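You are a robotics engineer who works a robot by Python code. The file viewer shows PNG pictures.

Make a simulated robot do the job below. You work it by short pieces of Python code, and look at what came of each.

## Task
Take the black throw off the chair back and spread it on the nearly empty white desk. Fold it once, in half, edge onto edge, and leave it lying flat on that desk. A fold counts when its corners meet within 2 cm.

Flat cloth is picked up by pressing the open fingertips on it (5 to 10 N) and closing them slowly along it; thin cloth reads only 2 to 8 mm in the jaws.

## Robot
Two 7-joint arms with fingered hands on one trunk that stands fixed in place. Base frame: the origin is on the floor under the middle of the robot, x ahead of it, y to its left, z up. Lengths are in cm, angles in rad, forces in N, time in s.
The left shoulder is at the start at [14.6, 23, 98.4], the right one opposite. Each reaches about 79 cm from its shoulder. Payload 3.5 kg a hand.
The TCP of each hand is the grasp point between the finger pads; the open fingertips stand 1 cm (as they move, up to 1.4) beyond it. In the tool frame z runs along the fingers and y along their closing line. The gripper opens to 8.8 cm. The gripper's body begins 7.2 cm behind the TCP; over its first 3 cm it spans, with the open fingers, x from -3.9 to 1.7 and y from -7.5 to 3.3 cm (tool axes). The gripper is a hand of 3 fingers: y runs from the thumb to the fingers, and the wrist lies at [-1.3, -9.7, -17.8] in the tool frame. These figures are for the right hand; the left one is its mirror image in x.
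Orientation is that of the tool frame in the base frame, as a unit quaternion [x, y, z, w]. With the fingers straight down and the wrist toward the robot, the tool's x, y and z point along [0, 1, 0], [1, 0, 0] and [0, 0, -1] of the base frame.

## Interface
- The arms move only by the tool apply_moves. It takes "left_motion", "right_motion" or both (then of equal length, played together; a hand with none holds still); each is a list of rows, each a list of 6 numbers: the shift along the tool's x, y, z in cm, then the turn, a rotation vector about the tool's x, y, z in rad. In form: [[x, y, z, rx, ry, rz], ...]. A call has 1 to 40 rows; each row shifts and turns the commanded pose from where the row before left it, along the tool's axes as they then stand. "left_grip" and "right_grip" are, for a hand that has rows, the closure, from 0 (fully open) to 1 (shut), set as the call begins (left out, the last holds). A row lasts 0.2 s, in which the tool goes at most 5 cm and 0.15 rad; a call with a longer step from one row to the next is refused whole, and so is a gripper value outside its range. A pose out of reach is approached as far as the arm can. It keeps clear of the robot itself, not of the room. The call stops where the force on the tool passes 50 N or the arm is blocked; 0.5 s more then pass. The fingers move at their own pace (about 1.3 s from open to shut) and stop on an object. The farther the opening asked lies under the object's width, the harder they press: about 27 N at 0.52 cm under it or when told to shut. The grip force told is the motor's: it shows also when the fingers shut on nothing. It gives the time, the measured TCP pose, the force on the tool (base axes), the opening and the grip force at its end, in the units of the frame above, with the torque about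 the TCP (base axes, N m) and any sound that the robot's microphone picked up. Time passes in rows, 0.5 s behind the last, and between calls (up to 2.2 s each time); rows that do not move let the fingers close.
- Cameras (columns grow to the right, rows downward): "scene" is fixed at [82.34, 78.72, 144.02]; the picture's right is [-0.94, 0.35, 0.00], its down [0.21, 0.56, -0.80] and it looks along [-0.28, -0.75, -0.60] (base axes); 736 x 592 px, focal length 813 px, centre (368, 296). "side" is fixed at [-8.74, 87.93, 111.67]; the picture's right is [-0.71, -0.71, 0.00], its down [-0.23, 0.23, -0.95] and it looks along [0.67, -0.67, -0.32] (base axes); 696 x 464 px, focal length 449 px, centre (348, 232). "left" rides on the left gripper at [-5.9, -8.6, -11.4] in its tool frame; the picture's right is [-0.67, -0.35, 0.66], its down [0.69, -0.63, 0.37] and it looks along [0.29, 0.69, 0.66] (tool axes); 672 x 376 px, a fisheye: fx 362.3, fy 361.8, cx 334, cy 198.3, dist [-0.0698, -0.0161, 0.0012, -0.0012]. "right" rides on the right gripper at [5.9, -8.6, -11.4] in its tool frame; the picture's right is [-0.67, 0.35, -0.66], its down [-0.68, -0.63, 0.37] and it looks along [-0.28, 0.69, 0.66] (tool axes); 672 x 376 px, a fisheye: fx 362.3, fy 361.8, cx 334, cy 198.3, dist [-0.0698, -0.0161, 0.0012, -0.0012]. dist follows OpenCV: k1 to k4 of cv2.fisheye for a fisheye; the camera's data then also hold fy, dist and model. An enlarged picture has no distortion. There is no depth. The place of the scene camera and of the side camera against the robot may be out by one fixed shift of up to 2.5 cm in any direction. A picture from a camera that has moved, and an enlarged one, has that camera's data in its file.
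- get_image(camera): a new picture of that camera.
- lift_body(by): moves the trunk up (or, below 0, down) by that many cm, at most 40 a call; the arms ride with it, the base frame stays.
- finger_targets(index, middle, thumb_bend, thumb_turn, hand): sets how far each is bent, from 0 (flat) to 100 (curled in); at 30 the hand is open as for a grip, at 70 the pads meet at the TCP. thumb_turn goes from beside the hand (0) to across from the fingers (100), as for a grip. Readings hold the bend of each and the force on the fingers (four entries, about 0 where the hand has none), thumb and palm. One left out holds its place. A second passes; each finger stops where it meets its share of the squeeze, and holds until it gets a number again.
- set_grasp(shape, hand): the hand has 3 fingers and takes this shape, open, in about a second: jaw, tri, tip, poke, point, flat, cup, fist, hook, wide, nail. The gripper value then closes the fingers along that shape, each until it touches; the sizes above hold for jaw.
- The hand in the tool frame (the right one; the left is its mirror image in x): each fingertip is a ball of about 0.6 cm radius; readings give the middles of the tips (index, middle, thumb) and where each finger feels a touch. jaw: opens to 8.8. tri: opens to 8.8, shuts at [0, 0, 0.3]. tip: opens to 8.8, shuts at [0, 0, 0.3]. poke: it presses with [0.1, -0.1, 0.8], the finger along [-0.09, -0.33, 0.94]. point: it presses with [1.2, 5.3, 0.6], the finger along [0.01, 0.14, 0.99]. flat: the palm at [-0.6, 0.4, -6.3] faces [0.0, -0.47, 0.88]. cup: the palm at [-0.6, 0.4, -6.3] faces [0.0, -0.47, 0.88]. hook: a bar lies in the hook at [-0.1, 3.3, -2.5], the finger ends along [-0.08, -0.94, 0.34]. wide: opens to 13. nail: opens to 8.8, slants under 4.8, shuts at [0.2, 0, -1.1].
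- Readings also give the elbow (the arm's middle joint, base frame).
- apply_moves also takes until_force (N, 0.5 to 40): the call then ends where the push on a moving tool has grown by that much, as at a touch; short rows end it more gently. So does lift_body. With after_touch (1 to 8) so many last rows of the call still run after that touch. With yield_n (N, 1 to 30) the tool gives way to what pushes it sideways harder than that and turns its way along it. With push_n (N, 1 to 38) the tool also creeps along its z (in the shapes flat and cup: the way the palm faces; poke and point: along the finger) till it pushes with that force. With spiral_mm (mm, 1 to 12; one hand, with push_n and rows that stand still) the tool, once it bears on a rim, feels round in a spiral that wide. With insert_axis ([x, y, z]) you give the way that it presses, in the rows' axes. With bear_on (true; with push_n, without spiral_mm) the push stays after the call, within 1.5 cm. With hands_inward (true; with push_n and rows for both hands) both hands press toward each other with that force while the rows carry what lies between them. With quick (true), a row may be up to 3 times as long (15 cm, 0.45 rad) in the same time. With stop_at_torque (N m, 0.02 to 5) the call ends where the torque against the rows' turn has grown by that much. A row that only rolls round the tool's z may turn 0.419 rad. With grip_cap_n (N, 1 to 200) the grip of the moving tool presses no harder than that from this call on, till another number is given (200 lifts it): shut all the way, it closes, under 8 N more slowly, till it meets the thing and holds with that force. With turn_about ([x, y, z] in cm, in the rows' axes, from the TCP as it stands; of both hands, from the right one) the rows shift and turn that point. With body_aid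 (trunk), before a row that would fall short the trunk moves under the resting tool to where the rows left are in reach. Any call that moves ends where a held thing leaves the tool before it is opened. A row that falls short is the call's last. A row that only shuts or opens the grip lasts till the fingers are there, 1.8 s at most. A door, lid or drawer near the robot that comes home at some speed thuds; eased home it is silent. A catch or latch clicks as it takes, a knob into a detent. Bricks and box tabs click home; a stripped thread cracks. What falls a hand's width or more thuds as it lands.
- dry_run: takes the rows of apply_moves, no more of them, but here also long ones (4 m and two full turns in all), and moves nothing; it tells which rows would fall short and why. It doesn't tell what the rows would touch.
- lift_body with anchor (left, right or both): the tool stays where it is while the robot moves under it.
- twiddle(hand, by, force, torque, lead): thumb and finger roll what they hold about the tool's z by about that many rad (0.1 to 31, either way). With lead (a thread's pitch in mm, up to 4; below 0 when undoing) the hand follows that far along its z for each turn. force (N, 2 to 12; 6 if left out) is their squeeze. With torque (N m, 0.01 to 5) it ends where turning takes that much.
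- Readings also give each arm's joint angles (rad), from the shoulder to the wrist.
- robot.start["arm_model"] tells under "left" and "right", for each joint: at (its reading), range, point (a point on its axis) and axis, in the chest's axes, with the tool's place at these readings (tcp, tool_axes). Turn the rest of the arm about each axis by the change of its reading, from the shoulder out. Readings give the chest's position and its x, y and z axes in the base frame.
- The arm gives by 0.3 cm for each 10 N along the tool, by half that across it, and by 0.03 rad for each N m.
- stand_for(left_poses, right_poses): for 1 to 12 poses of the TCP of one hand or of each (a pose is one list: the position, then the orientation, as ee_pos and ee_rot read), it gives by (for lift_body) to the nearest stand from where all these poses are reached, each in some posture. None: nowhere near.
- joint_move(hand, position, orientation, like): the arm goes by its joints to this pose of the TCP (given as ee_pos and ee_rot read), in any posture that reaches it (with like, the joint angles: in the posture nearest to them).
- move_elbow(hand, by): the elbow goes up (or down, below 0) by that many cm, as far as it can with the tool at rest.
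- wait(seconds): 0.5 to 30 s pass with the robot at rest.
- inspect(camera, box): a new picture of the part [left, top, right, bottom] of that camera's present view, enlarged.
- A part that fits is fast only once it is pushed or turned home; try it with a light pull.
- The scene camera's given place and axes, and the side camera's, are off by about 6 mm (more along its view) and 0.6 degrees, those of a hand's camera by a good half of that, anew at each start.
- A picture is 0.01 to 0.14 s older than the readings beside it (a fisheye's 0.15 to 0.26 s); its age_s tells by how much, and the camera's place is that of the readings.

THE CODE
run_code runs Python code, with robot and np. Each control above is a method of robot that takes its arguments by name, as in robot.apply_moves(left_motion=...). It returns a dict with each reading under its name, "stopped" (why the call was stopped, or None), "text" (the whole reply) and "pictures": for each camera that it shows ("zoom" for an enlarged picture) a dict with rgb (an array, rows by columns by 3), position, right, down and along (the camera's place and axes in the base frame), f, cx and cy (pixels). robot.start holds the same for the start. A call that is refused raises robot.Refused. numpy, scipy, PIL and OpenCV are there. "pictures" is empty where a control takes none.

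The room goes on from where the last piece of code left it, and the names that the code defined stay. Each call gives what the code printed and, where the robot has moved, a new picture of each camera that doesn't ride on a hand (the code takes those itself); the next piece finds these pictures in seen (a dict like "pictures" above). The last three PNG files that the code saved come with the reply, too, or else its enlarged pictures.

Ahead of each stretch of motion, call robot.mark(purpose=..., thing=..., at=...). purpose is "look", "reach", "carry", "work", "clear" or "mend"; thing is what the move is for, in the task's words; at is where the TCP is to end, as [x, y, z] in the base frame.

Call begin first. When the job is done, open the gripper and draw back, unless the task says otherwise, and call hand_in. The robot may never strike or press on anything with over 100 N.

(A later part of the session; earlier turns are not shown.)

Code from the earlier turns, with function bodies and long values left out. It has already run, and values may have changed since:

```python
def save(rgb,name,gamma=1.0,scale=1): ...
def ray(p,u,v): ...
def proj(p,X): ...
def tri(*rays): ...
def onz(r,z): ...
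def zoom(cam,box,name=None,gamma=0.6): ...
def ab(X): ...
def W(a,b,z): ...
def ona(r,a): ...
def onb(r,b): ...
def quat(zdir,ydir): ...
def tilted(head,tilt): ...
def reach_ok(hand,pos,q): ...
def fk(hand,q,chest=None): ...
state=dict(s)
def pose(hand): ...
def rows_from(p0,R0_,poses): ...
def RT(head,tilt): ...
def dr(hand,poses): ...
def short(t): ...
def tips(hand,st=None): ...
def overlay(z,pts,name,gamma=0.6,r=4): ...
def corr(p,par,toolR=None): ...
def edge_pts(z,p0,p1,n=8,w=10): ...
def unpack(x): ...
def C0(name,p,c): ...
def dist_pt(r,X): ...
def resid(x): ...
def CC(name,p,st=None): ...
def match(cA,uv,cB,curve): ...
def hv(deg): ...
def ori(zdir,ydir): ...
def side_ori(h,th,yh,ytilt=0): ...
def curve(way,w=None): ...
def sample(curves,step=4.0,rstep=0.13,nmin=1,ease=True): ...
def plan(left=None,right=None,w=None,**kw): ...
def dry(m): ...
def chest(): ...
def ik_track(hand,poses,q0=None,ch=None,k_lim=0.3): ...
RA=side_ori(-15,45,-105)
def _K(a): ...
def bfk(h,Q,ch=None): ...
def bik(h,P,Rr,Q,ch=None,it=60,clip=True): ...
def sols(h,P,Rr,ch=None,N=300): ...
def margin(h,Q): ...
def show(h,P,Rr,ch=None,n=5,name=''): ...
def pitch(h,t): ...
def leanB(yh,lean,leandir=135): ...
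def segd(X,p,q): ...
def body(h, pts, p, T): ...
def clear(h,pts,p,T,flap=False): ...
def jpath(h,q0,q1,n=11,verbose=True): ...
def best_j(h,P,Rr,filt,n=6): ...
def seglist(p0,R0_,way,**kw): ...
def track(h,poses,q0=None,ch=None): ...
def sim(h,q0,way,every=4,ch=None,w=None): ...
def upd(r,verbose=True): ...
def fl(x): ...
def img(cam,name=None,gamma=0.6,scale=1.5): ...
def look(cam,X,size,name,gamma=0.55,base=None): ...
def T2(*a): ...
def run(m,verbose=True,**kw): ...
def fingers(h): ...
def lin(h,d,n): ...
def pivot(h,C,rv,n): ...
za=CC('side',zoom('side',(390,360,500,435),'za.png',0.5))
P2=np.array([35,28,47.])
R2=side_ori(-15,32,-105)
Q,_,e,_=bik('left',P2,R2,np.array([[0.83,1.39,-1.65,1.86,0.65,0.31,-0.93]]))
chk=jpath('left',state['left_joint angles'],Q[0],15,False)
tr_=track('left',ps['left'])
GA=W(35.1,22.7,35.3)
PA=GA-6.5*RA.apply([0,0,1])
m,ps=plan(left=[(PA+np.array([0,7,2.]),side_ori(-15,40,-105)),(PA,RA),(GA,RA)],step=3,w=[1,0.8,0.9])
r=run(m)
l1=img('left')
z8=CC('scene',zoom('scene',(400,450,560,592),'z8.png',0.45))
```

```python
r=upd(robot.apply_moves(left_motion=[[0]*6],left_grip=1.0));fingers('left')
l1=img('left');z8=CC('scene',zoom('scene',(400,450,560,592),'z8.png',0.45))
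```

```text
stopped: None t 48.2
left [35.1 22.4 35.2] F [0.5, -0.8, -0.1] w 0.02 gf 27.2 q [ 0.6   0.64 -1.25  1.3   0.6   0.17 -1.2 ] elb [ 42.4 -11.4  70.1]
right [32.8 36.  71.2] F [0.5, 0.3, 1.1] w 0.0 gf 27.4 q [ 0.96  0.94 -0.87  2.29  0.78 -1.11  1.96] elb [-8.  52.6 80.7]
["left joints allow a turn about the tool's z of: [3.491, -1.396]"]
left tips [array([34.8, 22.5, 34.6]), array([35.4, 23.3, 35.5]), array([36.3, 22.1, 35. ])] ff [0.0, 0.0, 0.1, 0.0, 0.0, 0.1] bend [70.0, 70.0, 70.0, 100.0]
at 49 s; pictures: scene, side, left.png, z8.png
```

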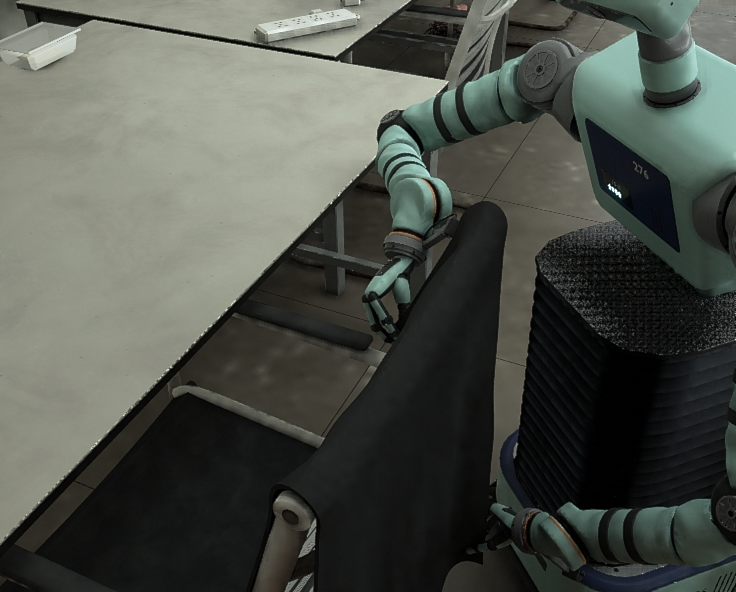

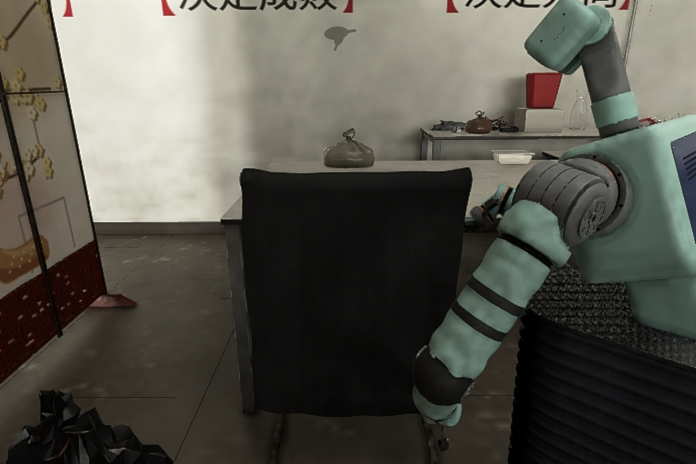

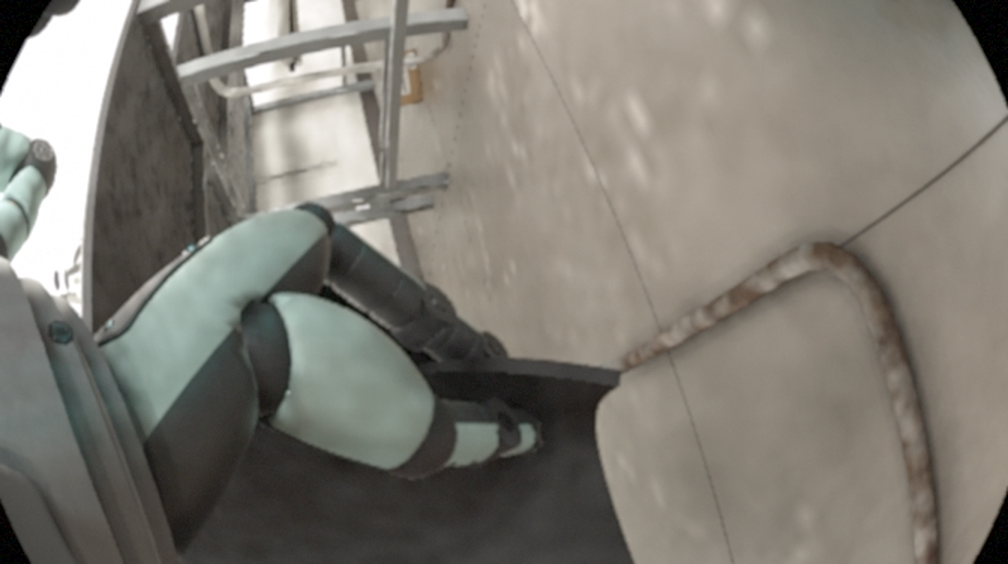

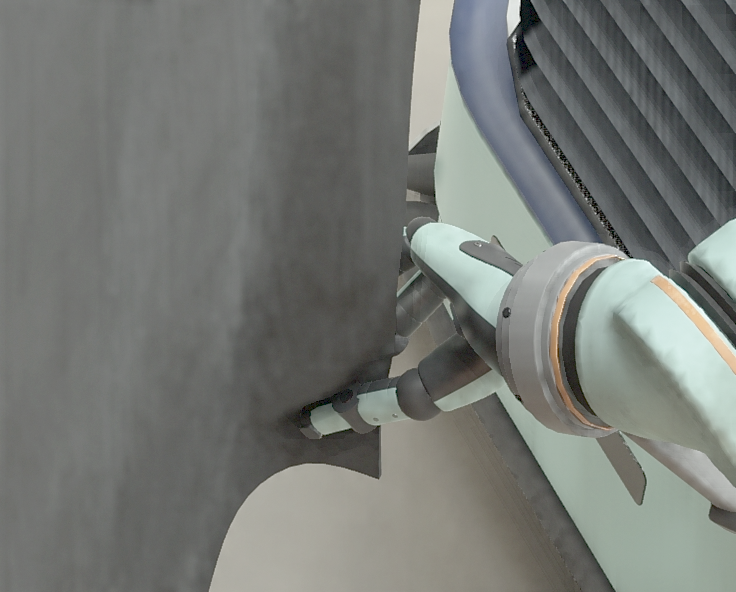

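```python
def V(a,b,z): return W(a,b,z)
RFR=ori(V(-0.5,0.45,-0.74),V(0,0.85,0.52))
lw=[(np.array([41,20,52.]),side_ori(-15,25,-92)),(np.array([46,33,84.]),side_ori(-15,0,-60)),(np.array([52,31,110.]),pitch(-50,20)),(W(49,40,124),pitch(-45,48)),(W(42,52,124),pitch(-48,55))]
rw=[(W(34,41,74),side_ori(95,36,5)),(W(34,52,86),side_ori(90,12,0)),(W(27,66,108),pitch(-15,22)),(W(-5,72,126),pitch(-45,45)),(W(-39,56,124),ori(V(-0.6,0.55,-0.58),V(-0.1,0.7,0.7)))]
w=[0.7,1.2,1.1,1.2,1.2]
m,ps=plan(left=lw,right=rw,w=w,step=4.6,rstep=0.14);dry(m)
def report(ps,every=2,ch=None):
    trs={h:track(h,ps[h],ch=ch) for h in ps};n=len(next(iter(ps.values())))
    for i in list(range(every-1,n,every))+([n-1] if n%every else []):
        line=''
        for h in ps:
            P,Rr=ps[h][i];q,pts,e,er=trs[h][i];c=clear(h,pts,P,Rr.as_matrix())
            line+=f"{h[0]} {ab(P).round(0)} el{ab(pts[3]).round(0)} m{margin(h,q).min():.2f}j{margin(h,q).argmin()+1} e{e:.1f} ch{c['chair']} dk{c['desk']} | "
        if len(ps)==2:
            A_,B_=ps['left'][i][0],ps['right'][i][0];rl=W(31,26,95)
            line+=f"d{np.linalg.norm(A_-B_):.0f} via{np.linalg.norm(A_-rl)+np.linalg.norm(B_-rl):.0f}"
        print(i,line)
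    print({h:trs[h][-1][0].round(2) for h in ps})
report(ps)
```

```text
49 rows: ['every row is in reach']
1 l [37. 21. 39.] el[ 45. -14.  73.] m1.02j4 e0.0 ch12.2 dk46.8 | r [33. 37. 72.] el[-8. 53. 81.] m0.26j4 e0.0 ch1.2 dk5.2 | d37 via83
3 l [39. 19. 43.] el[ 47. -16.  76.] m0.83j4 e0.0 ch11.9 dk45.7 | r [34. 38. 72.] el[-8. 54. 82.] m0.28j4 e0.0 ch1.9 dk5.7 | d36 via79
5 l [41. 17. 47.] el[ 50. -18.  80.] m0.66j4 e0.0 ch13.1 dk44.8 | r [34. 40. 73.] el[-7. 54. 84.] m0.30j4 e0.0 ch3.0 dk6.5 | d35 via76
7 l [43. 15. 52.] el[ 53. -18.  87.] m0.51j4 e0.0 ch14.8 dk44.1 | r [34. 41. 74.] el[-7. 55. 85.] m0.32j4 e0.0 ch4.5 dk7.5 | d35 via72
9 l [45. 13. 57.] el[ 54. -19.  93.] m0.37j4 e0.0 ch16.7 dk43.6 | r [34. 43. 75.] el[-6. 56. 87.] m0.34j4 e0.0 ch6.3 dk9.1 | d36 via68
11 l [48. 11. 63.] el[ 53. -21.  99.] m0.28j4 e0.0 ch19.0 dk43.6 | r [34. 45. 77.] el[-5. 56. 89.] m0.38j4 e0.0 ch8.5 dk11.1 | d38 via65
13 l [51. 10. 70.] el[ 51. -23. 104.] m0.26j4 e0.0 ch17.1 dk44.3 | r [35. 47. 79.] el[-4. 57. 92.] m0.42j4 e0.0 ch10.1 dk10.2 | d42 via62
15 l [54.  9. 76.] el[ 48. -25. 107.] m0.30j4 e0.0 ch13.1 dk45.0 | r [34. 49. 82.] el[-4. 57. 94.] m0.47j4 e0.0 ch12.0 dk10.2 | d45 via61
17 l [56.  9. 83.] el[ 48. -25. 108.] m0.24j5 e0.0 ch8.7 dk45.6 | r [34. 52. 85.] el[-3. 57. 97.] m0.54j4 e0.0 ch14.2 dk11.6 | d48 via60
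19 l [56. 10. 89.] el[ 47. -26. 109.] m0.11j5 e0.0 ch6.2 dk46.5 | r [33. 54. 89.] el[-4. 57. 99.] m0.56j4 e0.0 ch16.6 dk15.1 | d50 via60
21 l [57. 11. 96.] el[ 47. -26. 109.] m0.01j5 e0.0 ch6.1 dk48.5 | r [32. 58. 95.] el[ -4.  57. 102.] m0.61j4 e0.0 ch20.3 dk20.7 | d53 via62
23 l [ 58.  13. 103.] el[ 48. -24. 108.] m0.00j5 e0.0 ch10.4 dk51.0 | r [ 30.  61. 101.] el[ -5.  57. 104.] m0.68j4 e0.0 ch25.0 dk25.4 | d56 via67
25 l [ 58.  14. 108.] el[ 50. -22. 107.] m0.07j5 e0.0 ch15.4 dk53.4 | r [ 28.  65. 106.] el[ -6.  56. 106.] m0.76j4 e0.0 ch29.7 dk27.0 | d59 via73
27 l [ 59.  17. 113.] el[ 52. -19. 106.] m0.18j5 e0.0 ch19.4 dk55.1 | r [ 24.  68. 111.] el[ -8.  56. 107.] m0.81j4 e0.0 ch33.2 dk28.2 | d61 via79
29 l [ 57.  22. 117.] el[ 54. -14. 106.] m0.38j5 e0.0 ch20.6 dk55.4 | r [ 18.  70. 116.] el[-11.  55. 108.] m0.80j6 e0.0 ch34.1 dk29.4 | d62 via85
31 l [ 54.  28. 120.] el[ 55.  -8. 107.] m0.62j5 e0.0 ch23.0 dk55.5 | r [ 11.  72. 121.] el[-14.  54. 109.] m0.76j6 e0.0 ch35.1 dk30.2 | d62 via91
33 l [ 52.  35. 123.] el[ 55.  -3. 108.] m0.85j5 e0.0 ch24.2 dk53.7 | r [  3.  72. 124.] el[-18.  52. 109.] m0.76j6 e0.0 ch36.1 dk30.7 | d62 via98
35 l [ 49.  39. 124.] el[ 54.  -0. 109.] m0.85j1 e0.0 ch21.7 dk51.9 | r [ -4.  72. 126.] el[-22.  50. 109.] m0.71j2 e0.0 ch37.1 dk30.9 | d63 via102
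37 l [ 48.  42. 124.] el[ 54.   2. 109.] m0.84j1 e0.0 ch20.0 dk50.5 | r [-10.  71. 126.] el[-25.  48. 108.] m0.59j2 e0.0 ch37.8 dk31.1 | d64 via105
39 l [ 46.  45. 124.] el[ 53.   4. 109.] m0.82j1 e0.0 ch18.5 dk49.4 | r [-16.  69. 126.] el[-28.  46. 107.] m0.47j2 e0.0 ch38.5 dk31.5 | d66 via109
41 l [ 45.  47. 124.] el[ 52.   6. 109.] m0.81j1 e0.0 ch17.1 dk48.5 | r [-21.  67. 126.] el[-30.  43. 106.] m0.34j2 e0.0 ch39.0 dk31.7 | d69 via112
43 l [ 44.  49. 124.] el[ 52.   8. 109.] m0.80j1 e0.0 ch16.1 dk47.9 | r [-27.  64. 125.] el[-32.  40. 105.] m0.22j2 e0.0 ch39.5 dk31.8 | d73 via115
45 l [ 43.  51. 124.] el[ 51.   9. 108.] m0.79j1 e0.0 ch15.3 dk47.4 | r [-32.  61. 125.] el[-34.  38. 103.] m0.11j2 e0.0 ch39.8 dk31.7 | d76 via118
47 l [ 42.  52. 124.] el[ 50.  10. 108.] m0.79j1 e0.0 ch14.7 dk47.1 | r [-37.  58. 124.] el[-35.  36. 101.] m0.02j2 e0.0 ch40.0 dk31.5 | d79 via121
48 l [ 42.  52. 124.] el[ 50.  10. 108.] m0.79j1 e0.0 ch14.4 dk47.0 | r [-39.  56. 124.] el[-35.  35. 100.] m0.00j2 e0.2 ch40.0 dk31.0 | d81 via122
{'left': array([ 2.18,  0.74, -0.78,  1.29,  1.41, -0.81,  0.63]), 'right': array([ 2.39,  2.57, -0.68,  1.89,  1.44, -2.07,  0.65])}
at 49 s; pictures: scene, side
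```

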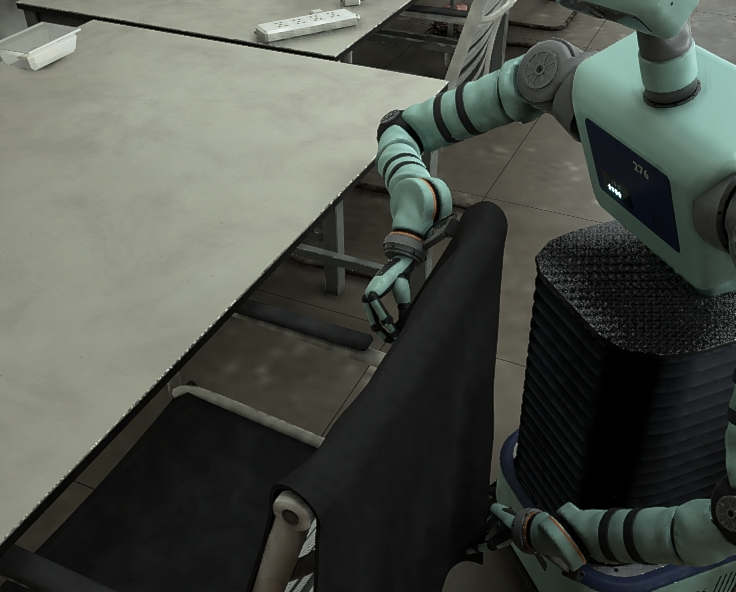

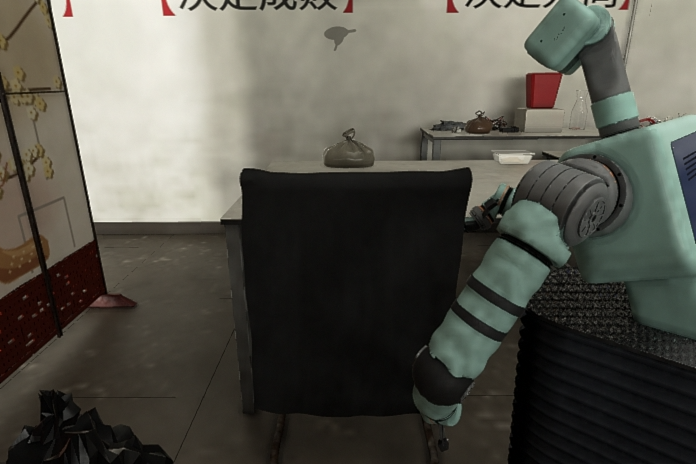

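```python
lw=[(np.array([41,20,52.]),side_ori(-15,25,-92)),(np.array([46,33,84.]),side_ori(-15,0,-55)),(np.array([52,31,110.]),pitch(-45,22)),(W(53,31,122),pitch(-45,42))]
rw=[(W(34,41,75),side_ori(95,36,5)),(W(34,51,87),side_ori(90,12,0)),(W(29,62,107),pitch(-12,18)),(W(17,69,120),pitch(-28,35))]
m,ps=plan(left=lw,right=rw,w=[0.8,1.2,1.1,0.7],step=4.6,rstep=0.14);dry(m)
robot.mark(purpose='carry',thing='black throw',at=fl(W(-40,58,118)))
r=run(m)
l1=img('left');r1=img('right')
```

```text
31 rows: ['every row is in reach']
stopped: None t 56.5
left [ 53.2  31.6 121.9] F [-0.7, -0.3, -1.1] w 0.02 gf 27.0 q [ 1.98  1.28 -0.5   1.59  2.03 -1.27  0.53] elb [ 55.7  -5.6 106. ]
right [ 17.   68.9 120. ] F [-0.6, 0.5, -0.3] w 0.0 gf 26.8 q [ 2.19  1.45 -0.83  1.69  1.6  -2.17  1.63] elb [-10.4  54.2 109.6]
["left joints allow a turn about the tool's z of: [1.222, -2.094]", "right joints allow a turn about the tool's z of: [0.873, -2.094]"]
at 58 s; pictures: scene, side, left.png, right.png
```

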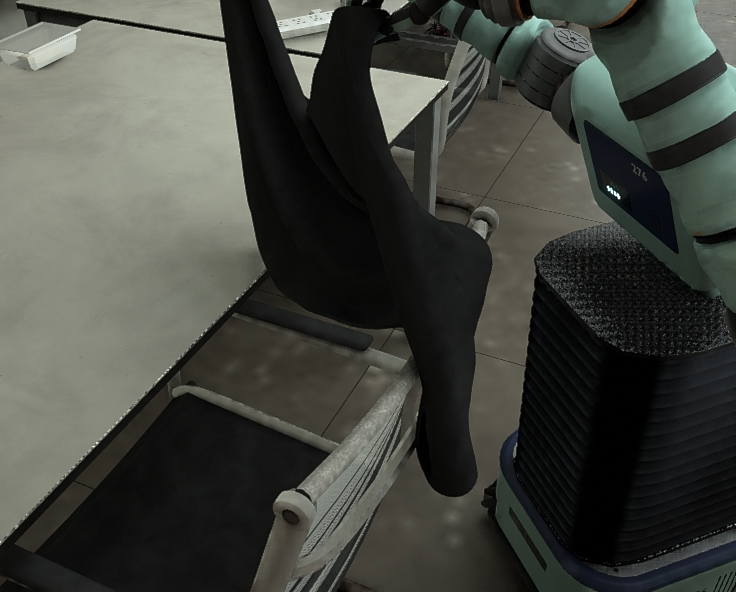

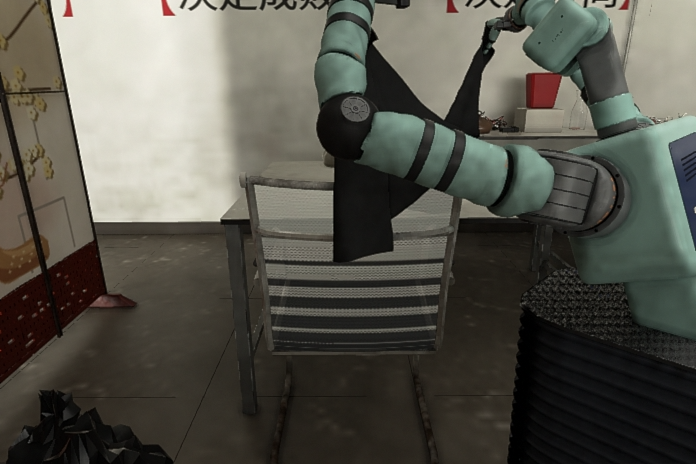

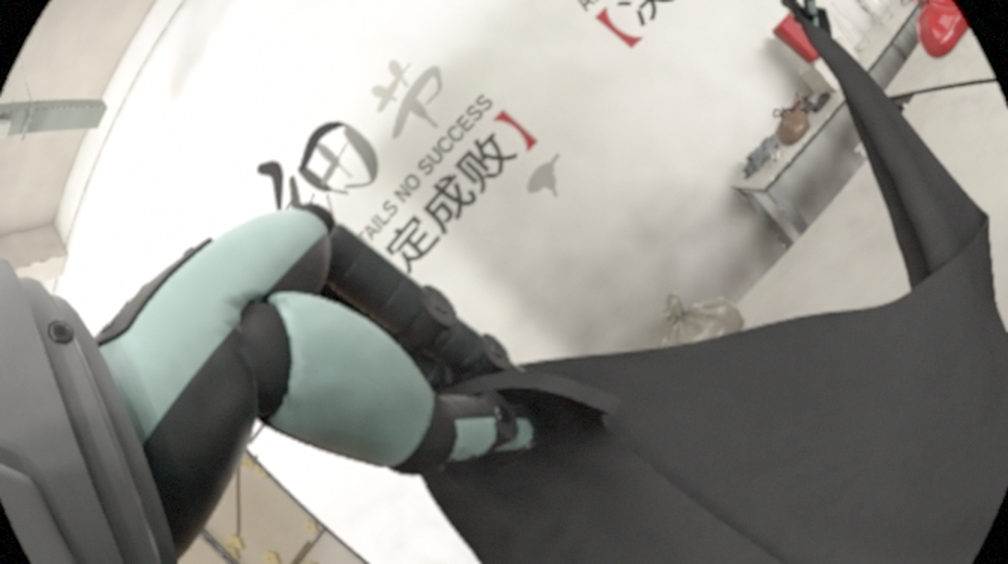

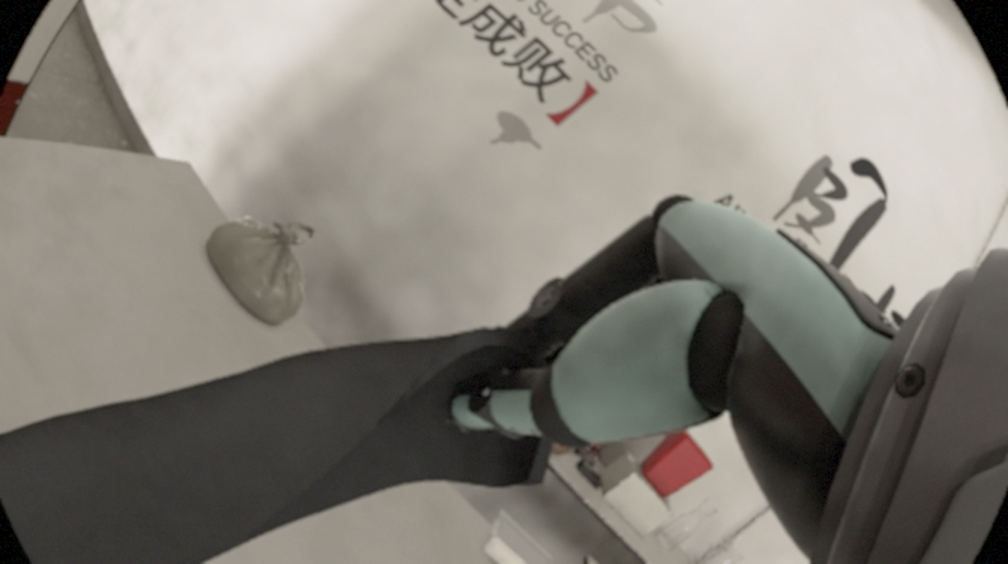

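```python
lw=[(W(51,48,131),pitch(-42,58)),(W(42,55,123),pitch(-48,55))]
rw=[(W(-3,73,126),pitch(-45,48)),(W(-39,61,118),ori(V(-0.62,0.6,-0.5),V(-0.15,0.65,0.75)))]
m,ps=plan(left=lw,right=rw,w=[1,1.3],step=3.8,rstep=0.12);dry(m);report(ps,3)
r=run(m)
l1=img('left');r1=img('right')
```

```text
21 rows: ['every row is in reach']
2 l [ 53.  37. 126.] el[ 55.   0. 108.] m0.87j1 e0.0 ch21.5 dk54.6 | r [ 12.  71. 123.] el[-12.  54. 110.] m0.73j6 e0.0 ch34.4 dk30.3 | d53 via95
5 l [ 53.  43. 129.] el[ 52.   6. 110.] m0.76j1 e0.0 ch18.6 dk54.9 | r [  6.  72. 125.] el[-16.  53. 109.] m0.77j6 e0.0 ch35.3 dk30.4 | d56 via105
8 l [ 51.  48. 131.] el[ 50.   9. 110.] m0.71j1 e0.0 ch16.9 dk54.7 | r [ -2.  73. 126.] el[-21.  51. 108.] m0.74j2 e0.0 ch36.6 dk30.3 | d59 via112
11 l [ 48.  50. 131.] el[ 48.  11. 111.] m0.68j1 e0.0 ch16.0 dk53.7 | r [-11.  72. 126.] el[-26.  47. 107.] m0.53j2 e0.0 ch37.9 dk30.8 | d64 via116
14 l [ 46.  53. 129.] el[ 48.  12. 110.] m0.69j1 e0.0 ch14.8 dk51.7 | r [-21.  69. 124.] el[-32.  41. 105.] m0.24j2 e0.0 ch39.1 dk31.8 | d69 via119
17 l [ 44.  54. 126.] el[ 48.  13. 109.] m0.73j1 e0.0 ch13.2 dk48.7 | r [-31.  65. 121.] el[-35.  36. 101.] m0.00j2 e1.2 ch39.7 dk31.3 | d76 via122
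20 l [ 42.  55. 123.] el[ 48.  13. 107.] m0.80j1 e0.0 ch11.6 dk45.5 | r [-39.  61. 118.] el[-33.  40.  94.] m0.00j2 e4.4 ch39.3 dk23.2 | d81 via123
{'left': array([ 2.17,  0.62, -0.71,  1.16,  1.37, -0.81,  0.53]), 'right': array([ 2.83,  2.57, -1.11,  2.07,  1.05, -1.83,  0.57])}
stopped: None t 64.7
left [ 41.5  55.1 122.8] F [-6.5, -7.5, -1.5] w 0.02 gf 26.4 q [ 2.17  0.63 -0.72  1.2   1.34 -0.82  0.58] elb [ 48.8  13.  107. ]
right [-39.   61.2 117.7] F [6.1, 6.9, -0.9] w 0.0 gf 26.8 q [ 1.61  1.3   1.18  2.02  0.4  -2.07 -0.45] elb [-11.9  56.5  99.6]
["left joints allow a turn about the tool's z of: [0.873, -1.745]", "right joints allow a turn about the tool's z of: [3.142, -3.316]"]
at 66 s; pictures: scene, side, left.png, right.png
```

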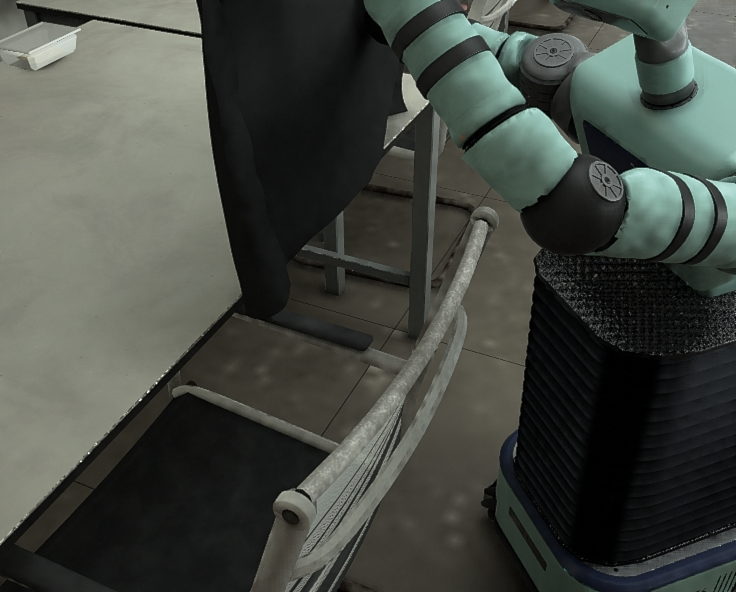

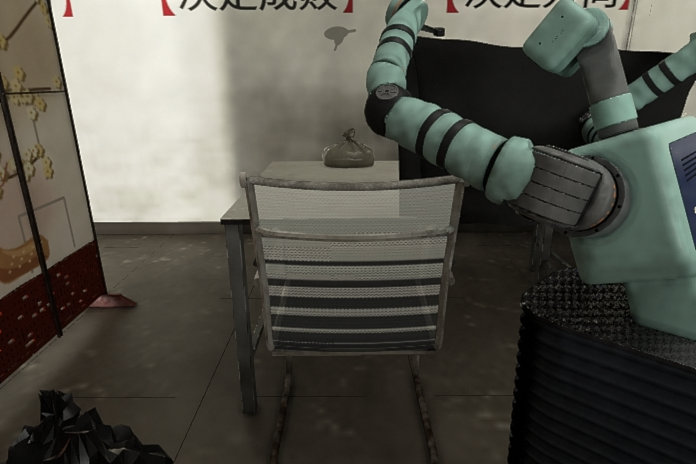

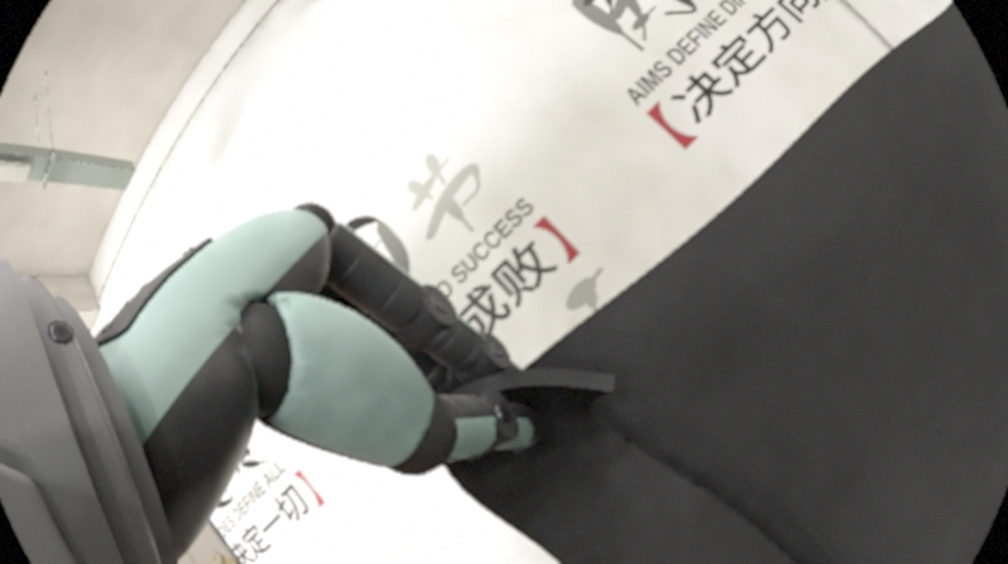

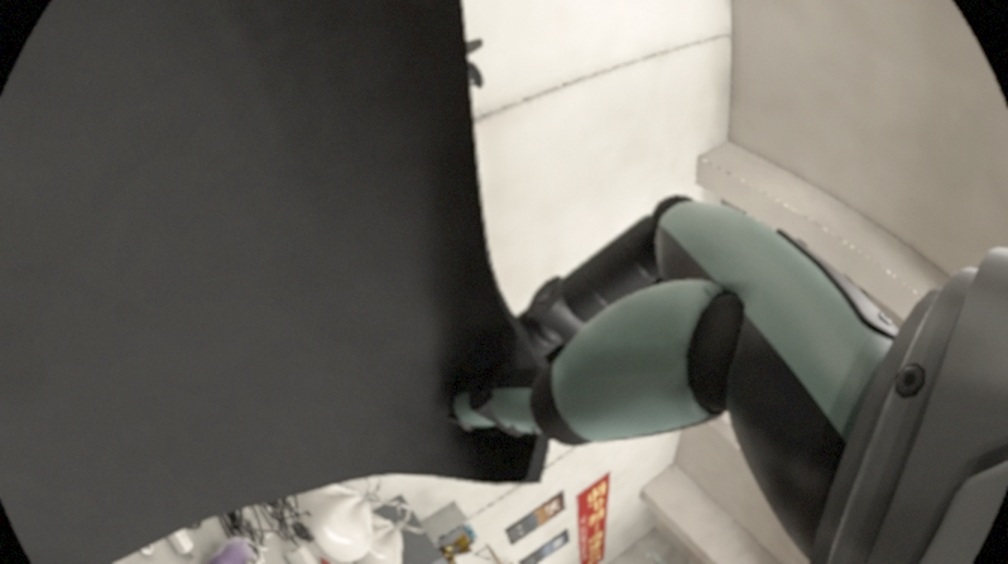

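```python
z1=CC('scene',zoom('scene',(170,0,470,330),'z1.png',0.5))
z2=CC('side',zoom('side',(370,0,696,260),'z2.png',0.5))
rw=[(W(-40,60,108),ori(V(-0.6,0.55,-0.58),V(-0.1,0.7,0.7))),(W(-42,75,90),RFR),(W(-44,90.5,76.5),RFR)]
lw=[(W(38.5,54,113),pitch(-48,50)),(W(32.5,59,106),pitch(-48,45)),(W(25,66,100),pitch(-48,42))]
m,ps=plan(left=lw,right=rw,w=[0.6,1,1],step=3.2,rstep=0.12);dry(m);report(ps,2)
```

```text
27 rows: ['every row is in reach']
1 l [ 41.  55. 120.] el[ 50.  13. 106.] m0.86j1 e0.0 ch10.8 dk42.8 | r [-40.  61. 116.] el[-12.  57.  99.] m0.44j4 e0.0 ch34.1 dk20.7 | d81 via120
3 l [ 40.  54. 117.] el[ 50.  12. 104.] m0.91j1 e0.0 ch9.9 dk40.1 | r [-40.  60. 113.] el[-11.  57.  98.] m0.40j4 e0.0 ch34.0 dk20.0 | d80 via118
5 l [ 39.  54. 114.] el[ 51.  12. 103.] m0.96j1 e0.0 ch8.7 dk37.5 | r [-40.  60. 110.] el[-10.  57.  97.] m0.35j4 e0.0 ch33.7 dk19.0 | d79 via115
7 l [ 38.  54. 112.] el[ 51.  12. 102.] m0.99j4 e0.0 ch7.6 dk35.4 | r [-40.  60. 106.] el[-9. 57. 96.] m0.31j4 e0.0 ch33.5 dk17.8 | d79 via113
9 l [ 37.  55. 110.] el[ 51.  13. 101.] m0.98j4 e0.0 ch6.5 dk33.6 | r [-40.  62. 103.] el[-9. 57. 94.] m0.34j4 e0.0 ch33.2 dk15.5 | d78 via114
11 l [ 36.  56. 109.] el[ 50.  14. 100.] m0.99j2 e0.0 ch5.4 dk31.9 | r [-41.  66.  98.] el[-8. 57. 90.] m0.42j4 e0.0 ch33.0 dk12.3 | d78 via116
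13 l [ 34.  58. 108.] el[ 48.  15. 100.] m0.93j2 e0.0 ch4.3 dk30.3 | r [-41.  71.  94.] el[-8. 56. 88.] m0.57j4 e0.0 ch33.0 dk9.4 | d78 via119
15 l [ 33.  59. 106.] el[ 47.  17. 100.] m0.87j2 e0.0 ch3.4 dk28.8 | r [-42.  75.  90.] el[-9. 56. 86.] m0.74j4 e0.0 ch33.3 dk7.8 | d78 via123
17 l [ 31.  60. 105.] el[46. 18. 99.] m0.81j2 e0.0 ch2.4 dk27.2 | r [-42.  78.  87.] el[-9. 55. 84.] m0.72j3 e0.0 ch33.5 dk6.3 | d78 via126
19 l [ 30.  62. 103.] el[44. 19. 99.] m0.75j2 e0.0 ch1.7 dk25.9 | r [-43.  81.  84.] el[-10.  54.  82.] m0.71j3 e0.0 ch33.8 dk5.6 | d78 via130
21 l [ 28.  63. 102.] el[43. 20. 99.] m0.69j2 e0.0 ch0.9 dk24.7 | r [-43.  84.  81.] el[-12.  54.  82.] m0.71j3 e0.0 ch34.2 dk4.5 | d77 via133
23 l [ 27.  64. 101.] el[41. 21. 98.] m0.63j2 e0.0 ch0.3 dk23.7 | r [-44.  87.  79.] el[-14.  53.  82.] m0.71j3 e0.0 ch34.7 dk2.3 | d77 via137
25 l [ 26.  66. 100.] el[40. 22. 98.] m0.57j2 e0.0 ch-0.1 dk22.9 | r [-44.  90.  77.] el[-15.  53.  83.] m0.72j3 e0.0 ch35.3 dk0.5 | d77 via140
26 l [ 25.  66. 100.] el[39. 22. 98.] m0.55j2 e0.0 ch-0.2 dk22.6 | r [-44.  90.  76.] el[-16.  53.  84.] m0.72j3 e0.0 ch35.7 dk-0.2 | d77 via141
{'left': array([ 2.03,  0.15, -0.94,  1.07,  0.81, -0.81,  0.98]), 'right': array([ 0.89,  1.03,  1.84,  0.81,  0.22, -0.66, -1.07])}
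at 68 s; pictures: scene, side, z1.png, z2.png
```

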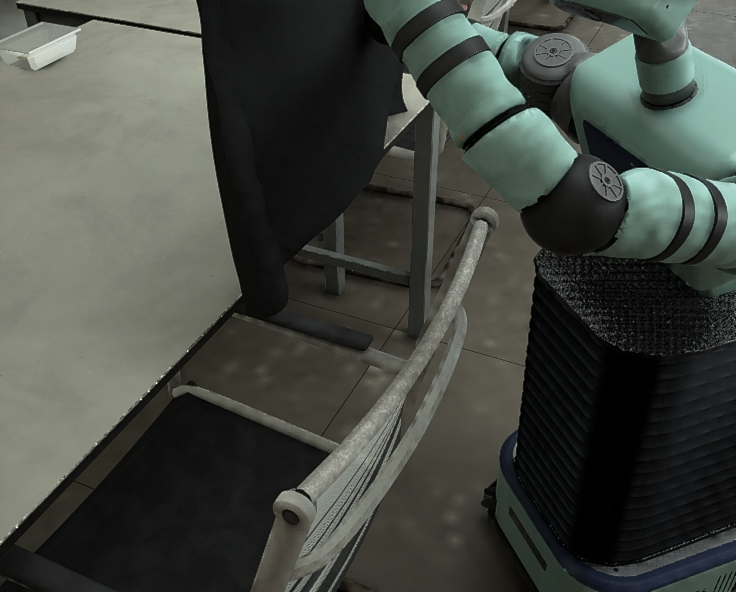

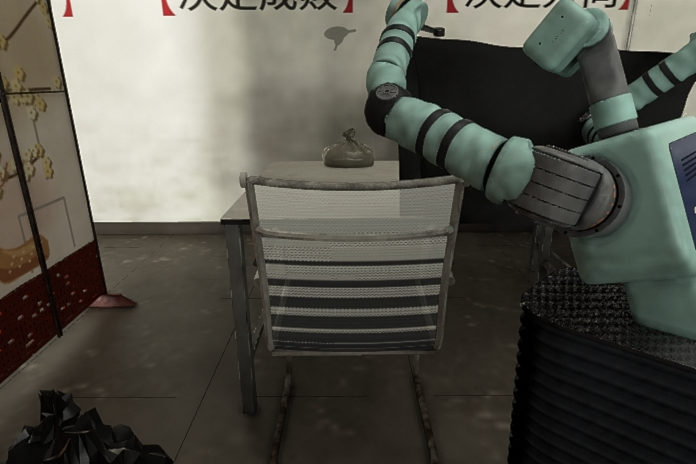

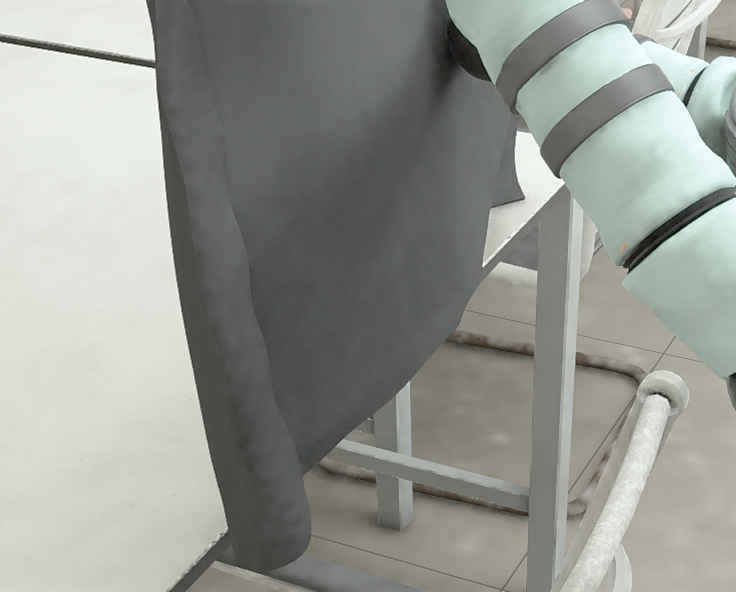

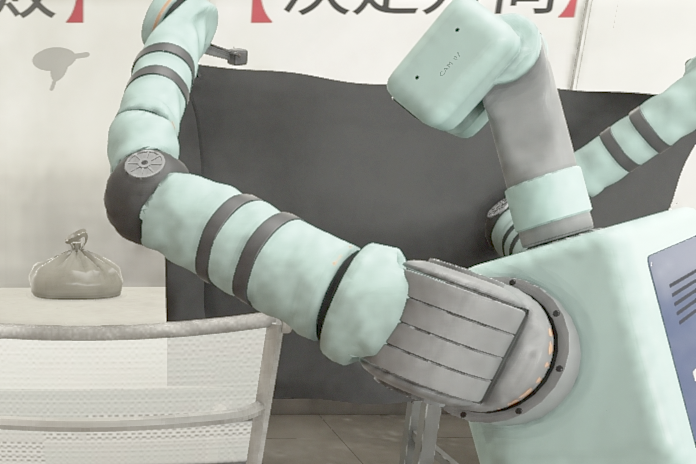

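```python
rw=[(W(-40,61,109),ori(V(-0.6,0.55,-0.58),V(-0.1,0.7,0.7))),(W(-42,75,93),RFR)]
lw=[(W(38.5,55,116),pitch(-50,48)),(W(33,60,111),pitch(-55,42))]
m,ps=plan(left=lw,right=rw,w=[0.5,1],step=3.2,rstep=0.12);dry(m);report(ps,3)
robot.mark(purpose='carry',thing='black throw',at=fl(W(-44,91,76)))
r=run(m)
```

```text
12 rows: ['every row is in reach']
2 l [ 39.  55. 118.] el[ 50.  13. 105.] m0.87j1 e0.0 ch10.3 dk40.8 | r [-40.  61. 112.] el[-11.  57.  98.] m0.40j4 e0.0 ch33.8 dk19.3 | d80 via118
5 l [ 37.  56. 114.] el[ 49.  14. 104.] m0.89j1 e0.0 ch8.9 dk37.1 | r [-40.  62. 105.] el[-9. 57. 95.] m0.37j4 e0.0 ch33.4 dk16.5 | d79 via117
8 l [ 35.  58. 112.] el[ 48.  16. 104.] m0.89j1 e0.0 ch7.4 dk34.5 | r [-41.  68.  98.] el[-9. 57. 90.] m0.52j4 e0.0 ch33.2 dk11.9 | d78 via120
11 l [ 33.  60. 111.] el[ 45.  17. 104.] m0.85j2 e0.0 ch6.8 dk33.7 | r [-42.  75.  93.] el[-10.  56.  87.] m0.76j4 e0.0 ch33.5 dk9.1 | d79 via126
{'left': array([ 2.12,  0.44, -0.84,  1.16,  1.4 , -0.86,  0.55]), 'right': array([ 1.23,  0.98,  1.75,  1.75,  0.33, -1.66, -0.86])}
stopped: None t 71.3
left [ 33.4  60.  111. ] F [-1.7, -1.6, -2.5] w 0.02 gf 26.6 q [ 2.11  0.45 -0.82  1.18  1.38 -0.87  0.57] elb [ 45.9  17.3 104.1]
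right [-42.2  75.   93. ] F [0.7, 1.6, 0.0] w 0.0 gf 27.8 q [ 1.21  0.98  1.76  1.75  0.35 -1.67 -0.86] elb [-9.8 55.7 87.3]
["left joints allow a turn about the tool's z of: [0.698, -1.222]", "right joints allow a turn about the tool's z of: [1.222, -4.189]"]
at 71 s; pictures: scene, side
```

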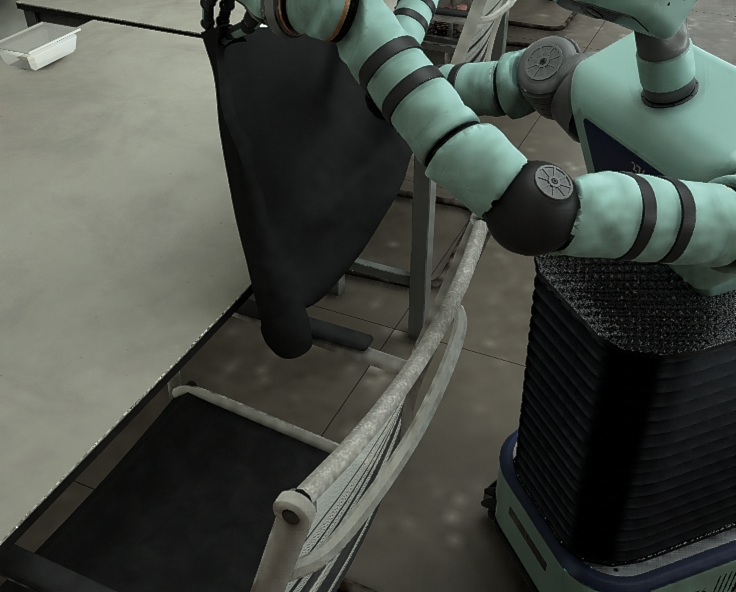

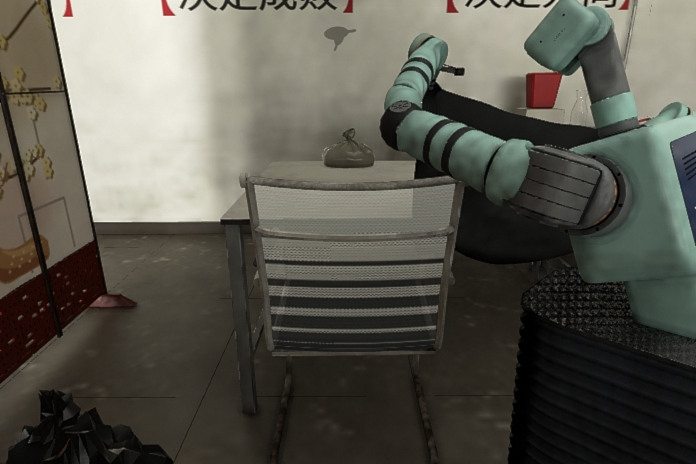

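```python
for bb in (92.5,92,91.3,90.5):
    rw=[(W(-43.5,86,82.5),RFR),(W(-44,bb,76.6),RFR)]
    lw=[(W(28,64,108),pitch(-55,42)),(W(24.3,67,105),pitch(-55,42))]
    m,ps=plan(left=lw,right=rw,w=[1,0.7],step=2.6,rstep=0.12)
    t=robot.dry_run(**m)['text'];print(bb,t.split('\n')[0])
    if t.startswith('every'):break
report(ps,2)
```

```text
92.5 every row is in reach
1 l [ 32.  61. 110.] el[ 44.  18. 104.] m0.81j2 e0.0 ch6.4 dk33.1 | r [-42.  78.  90.] el[-10.  55.  85.] m0.79j3 e0.0 ch33.8 dk7.6 | d79 via128
3 l [ 31.  62. 110.] el[ 43.  19. 104.] m0.76j2 e0.0 ch5.8 dk32.2 | r [-43.  81.  87.] el[-11.  54.  84.] m0.77j3 e0.0 ch34.0 dk6.6 | d79 via131
5 l [ 29.  63. 108.] el[ 42.  20. 103.] m0.70j2 e0.0 ch5.1 dk31.1 | r [-43.  84.  84.] el[-12.  54.  83.] m0.76j3 e0.0 ch34.5 dk6.2 | d79 via135
7 l [ 27.  65. 107.] el[ 40.  21. 103.] m0.63j2 e0.0 ch4.4 dk29.9 | r [-44.  88.  81.] el[-14.  53.  83.] m0.76j3 e0.0 ch35.0 dk4.1 | d79 via139
9 l [ 26.  66. 106.] el[ 38.  22. 103.] m0.57j2 e0.0 ch3.8 dk28.6 | r [-44.  90.  78.] el[-16.  53.  84.] m0.77j3 e0.0 ch35.7 dk1.7 | d79 via142
11 l [ 24.  67. 105.] el[ 37.  22. 102.] m0.52j2 e0.0 ch3.3 dk27.6 | r [-44.  92.  77.] el[-19.  53.  86.] m0.55j4 e0.0 ch36.5 dk-0.1 | d78 via145
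{'left': array([ 2.16,  0.12, -0.91,  0.85,  1.18, -0.68,  0.57]), 'right': array([ 0.84,  1.12,  1.78,  0.58,  0.18, -0.51, -1.01])}
at 73 s; pictures: scene, side
```

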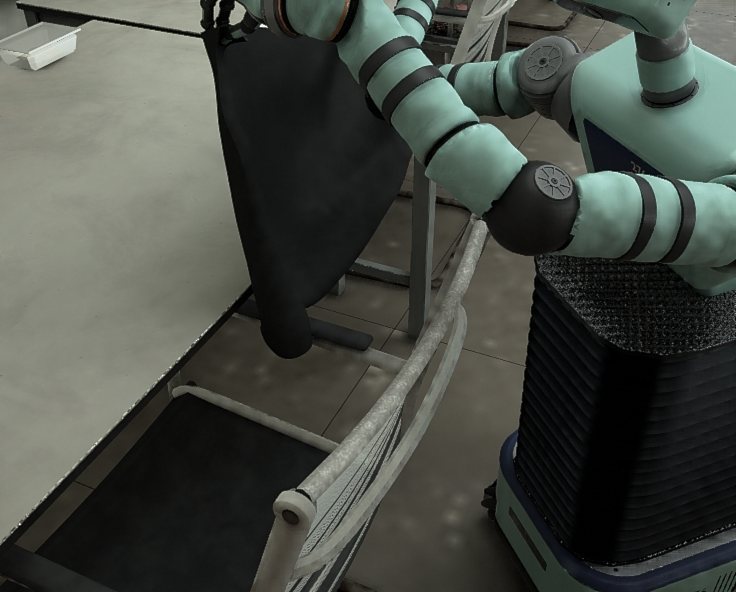

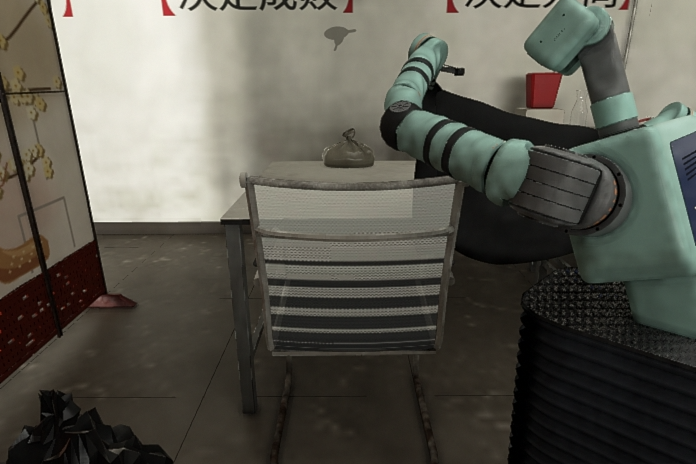

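```python
rw=[(W(-43.5,86.5,82.5),RFR),(W(-44,93.1,76.2),RFR)]
lw=[(W(27,64,108.5),pitch(-57,42)),(W(20,67,106),pitch(-60,40))]
m,ps=plan(left=lw,right=rw,w=[1,0.7],step=2.6,rstep=0.12);dry(m);report(ps,4)
r=run(m)
r1=img('right');l1=img('left');z1=CC('scene',zoom('scene',(150,0,470,330),'z1.png',0.5))
```

```text
12 rows: ["left hand would fall short: row 11, 12 (row 11: the arm would meet the robot's body; short by 1.1 cm and 0.0 rad; the last pose is in reach with the trunk moved by -5.0 cm; with body_aid the robot looks for a place from which the rows are in reach)"]
3 l [ 30.  62. 110.] el[ 43.  19. 104.] m0.76j2 e0.0 ch5.8 dk32.4 | r [-43.  81.  87.] el[-11.  54.  84.] m0.77j3 e0.0 ch34.1 dk6.6 | d79 via132
7 l [ 25.  65. 108.] el[ 39.  21. 104.] m0.61j2 e0.0 ch4.7 dk30.5 | r [-44.  88.  81.] el[-15.  53.  83.] m0.77j3 e0.0 ch35.2 dk4.1 | d78 via140
11 l [ 20.  67. 106.] el[ 34.  23. 104.] m0.44j2 e0.0 ch4.4 dk28.7 | r [-44.  93.  76.] el[-20.  53.  87.] m0.42j4 e0.0 ch36.8 dk-0.5 | d75 via146
{'left': array([ 2.23,  0.03, -0.87,  0.73,  1.36, -0.7 ,  0.4 ]), 'right': array([ 0.81,  1.17,  1.77,  0.46,  0.17, -0.42, -1.02])}
stopped: None t 76.6
left [ 22.3  65.8 106.8] F [0.0, 0.1, -0.4] w 0.02 gf 27.0 q [ 2.19  0.12 -0.86  0.88  1.3  -0.75  0.51] elb [ 36.7  22.  103.2]
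right [-44.1  92.3  77.2] F [-0.1, 0.3, 0.0] w 0.0 gf 27.3 q [ 0.84  1.1   1.78  0.65  0.18 -0.56 -0.98] elb [-18.4  52.5  85.5]
["left hand out of reach, approached as far as the arm can: row 11 (row 11: the arm would meet the robot's body; short by 1.2 cm and 0.0 rad)", "left joints allow a turn about the tool's z of: [0.0, -0.175]", "right joints allow a turn about the tool's z of: [0.349, -0.349]"]
at 78 s; pictures: scene, side, right.png, left.png, z1.png
```

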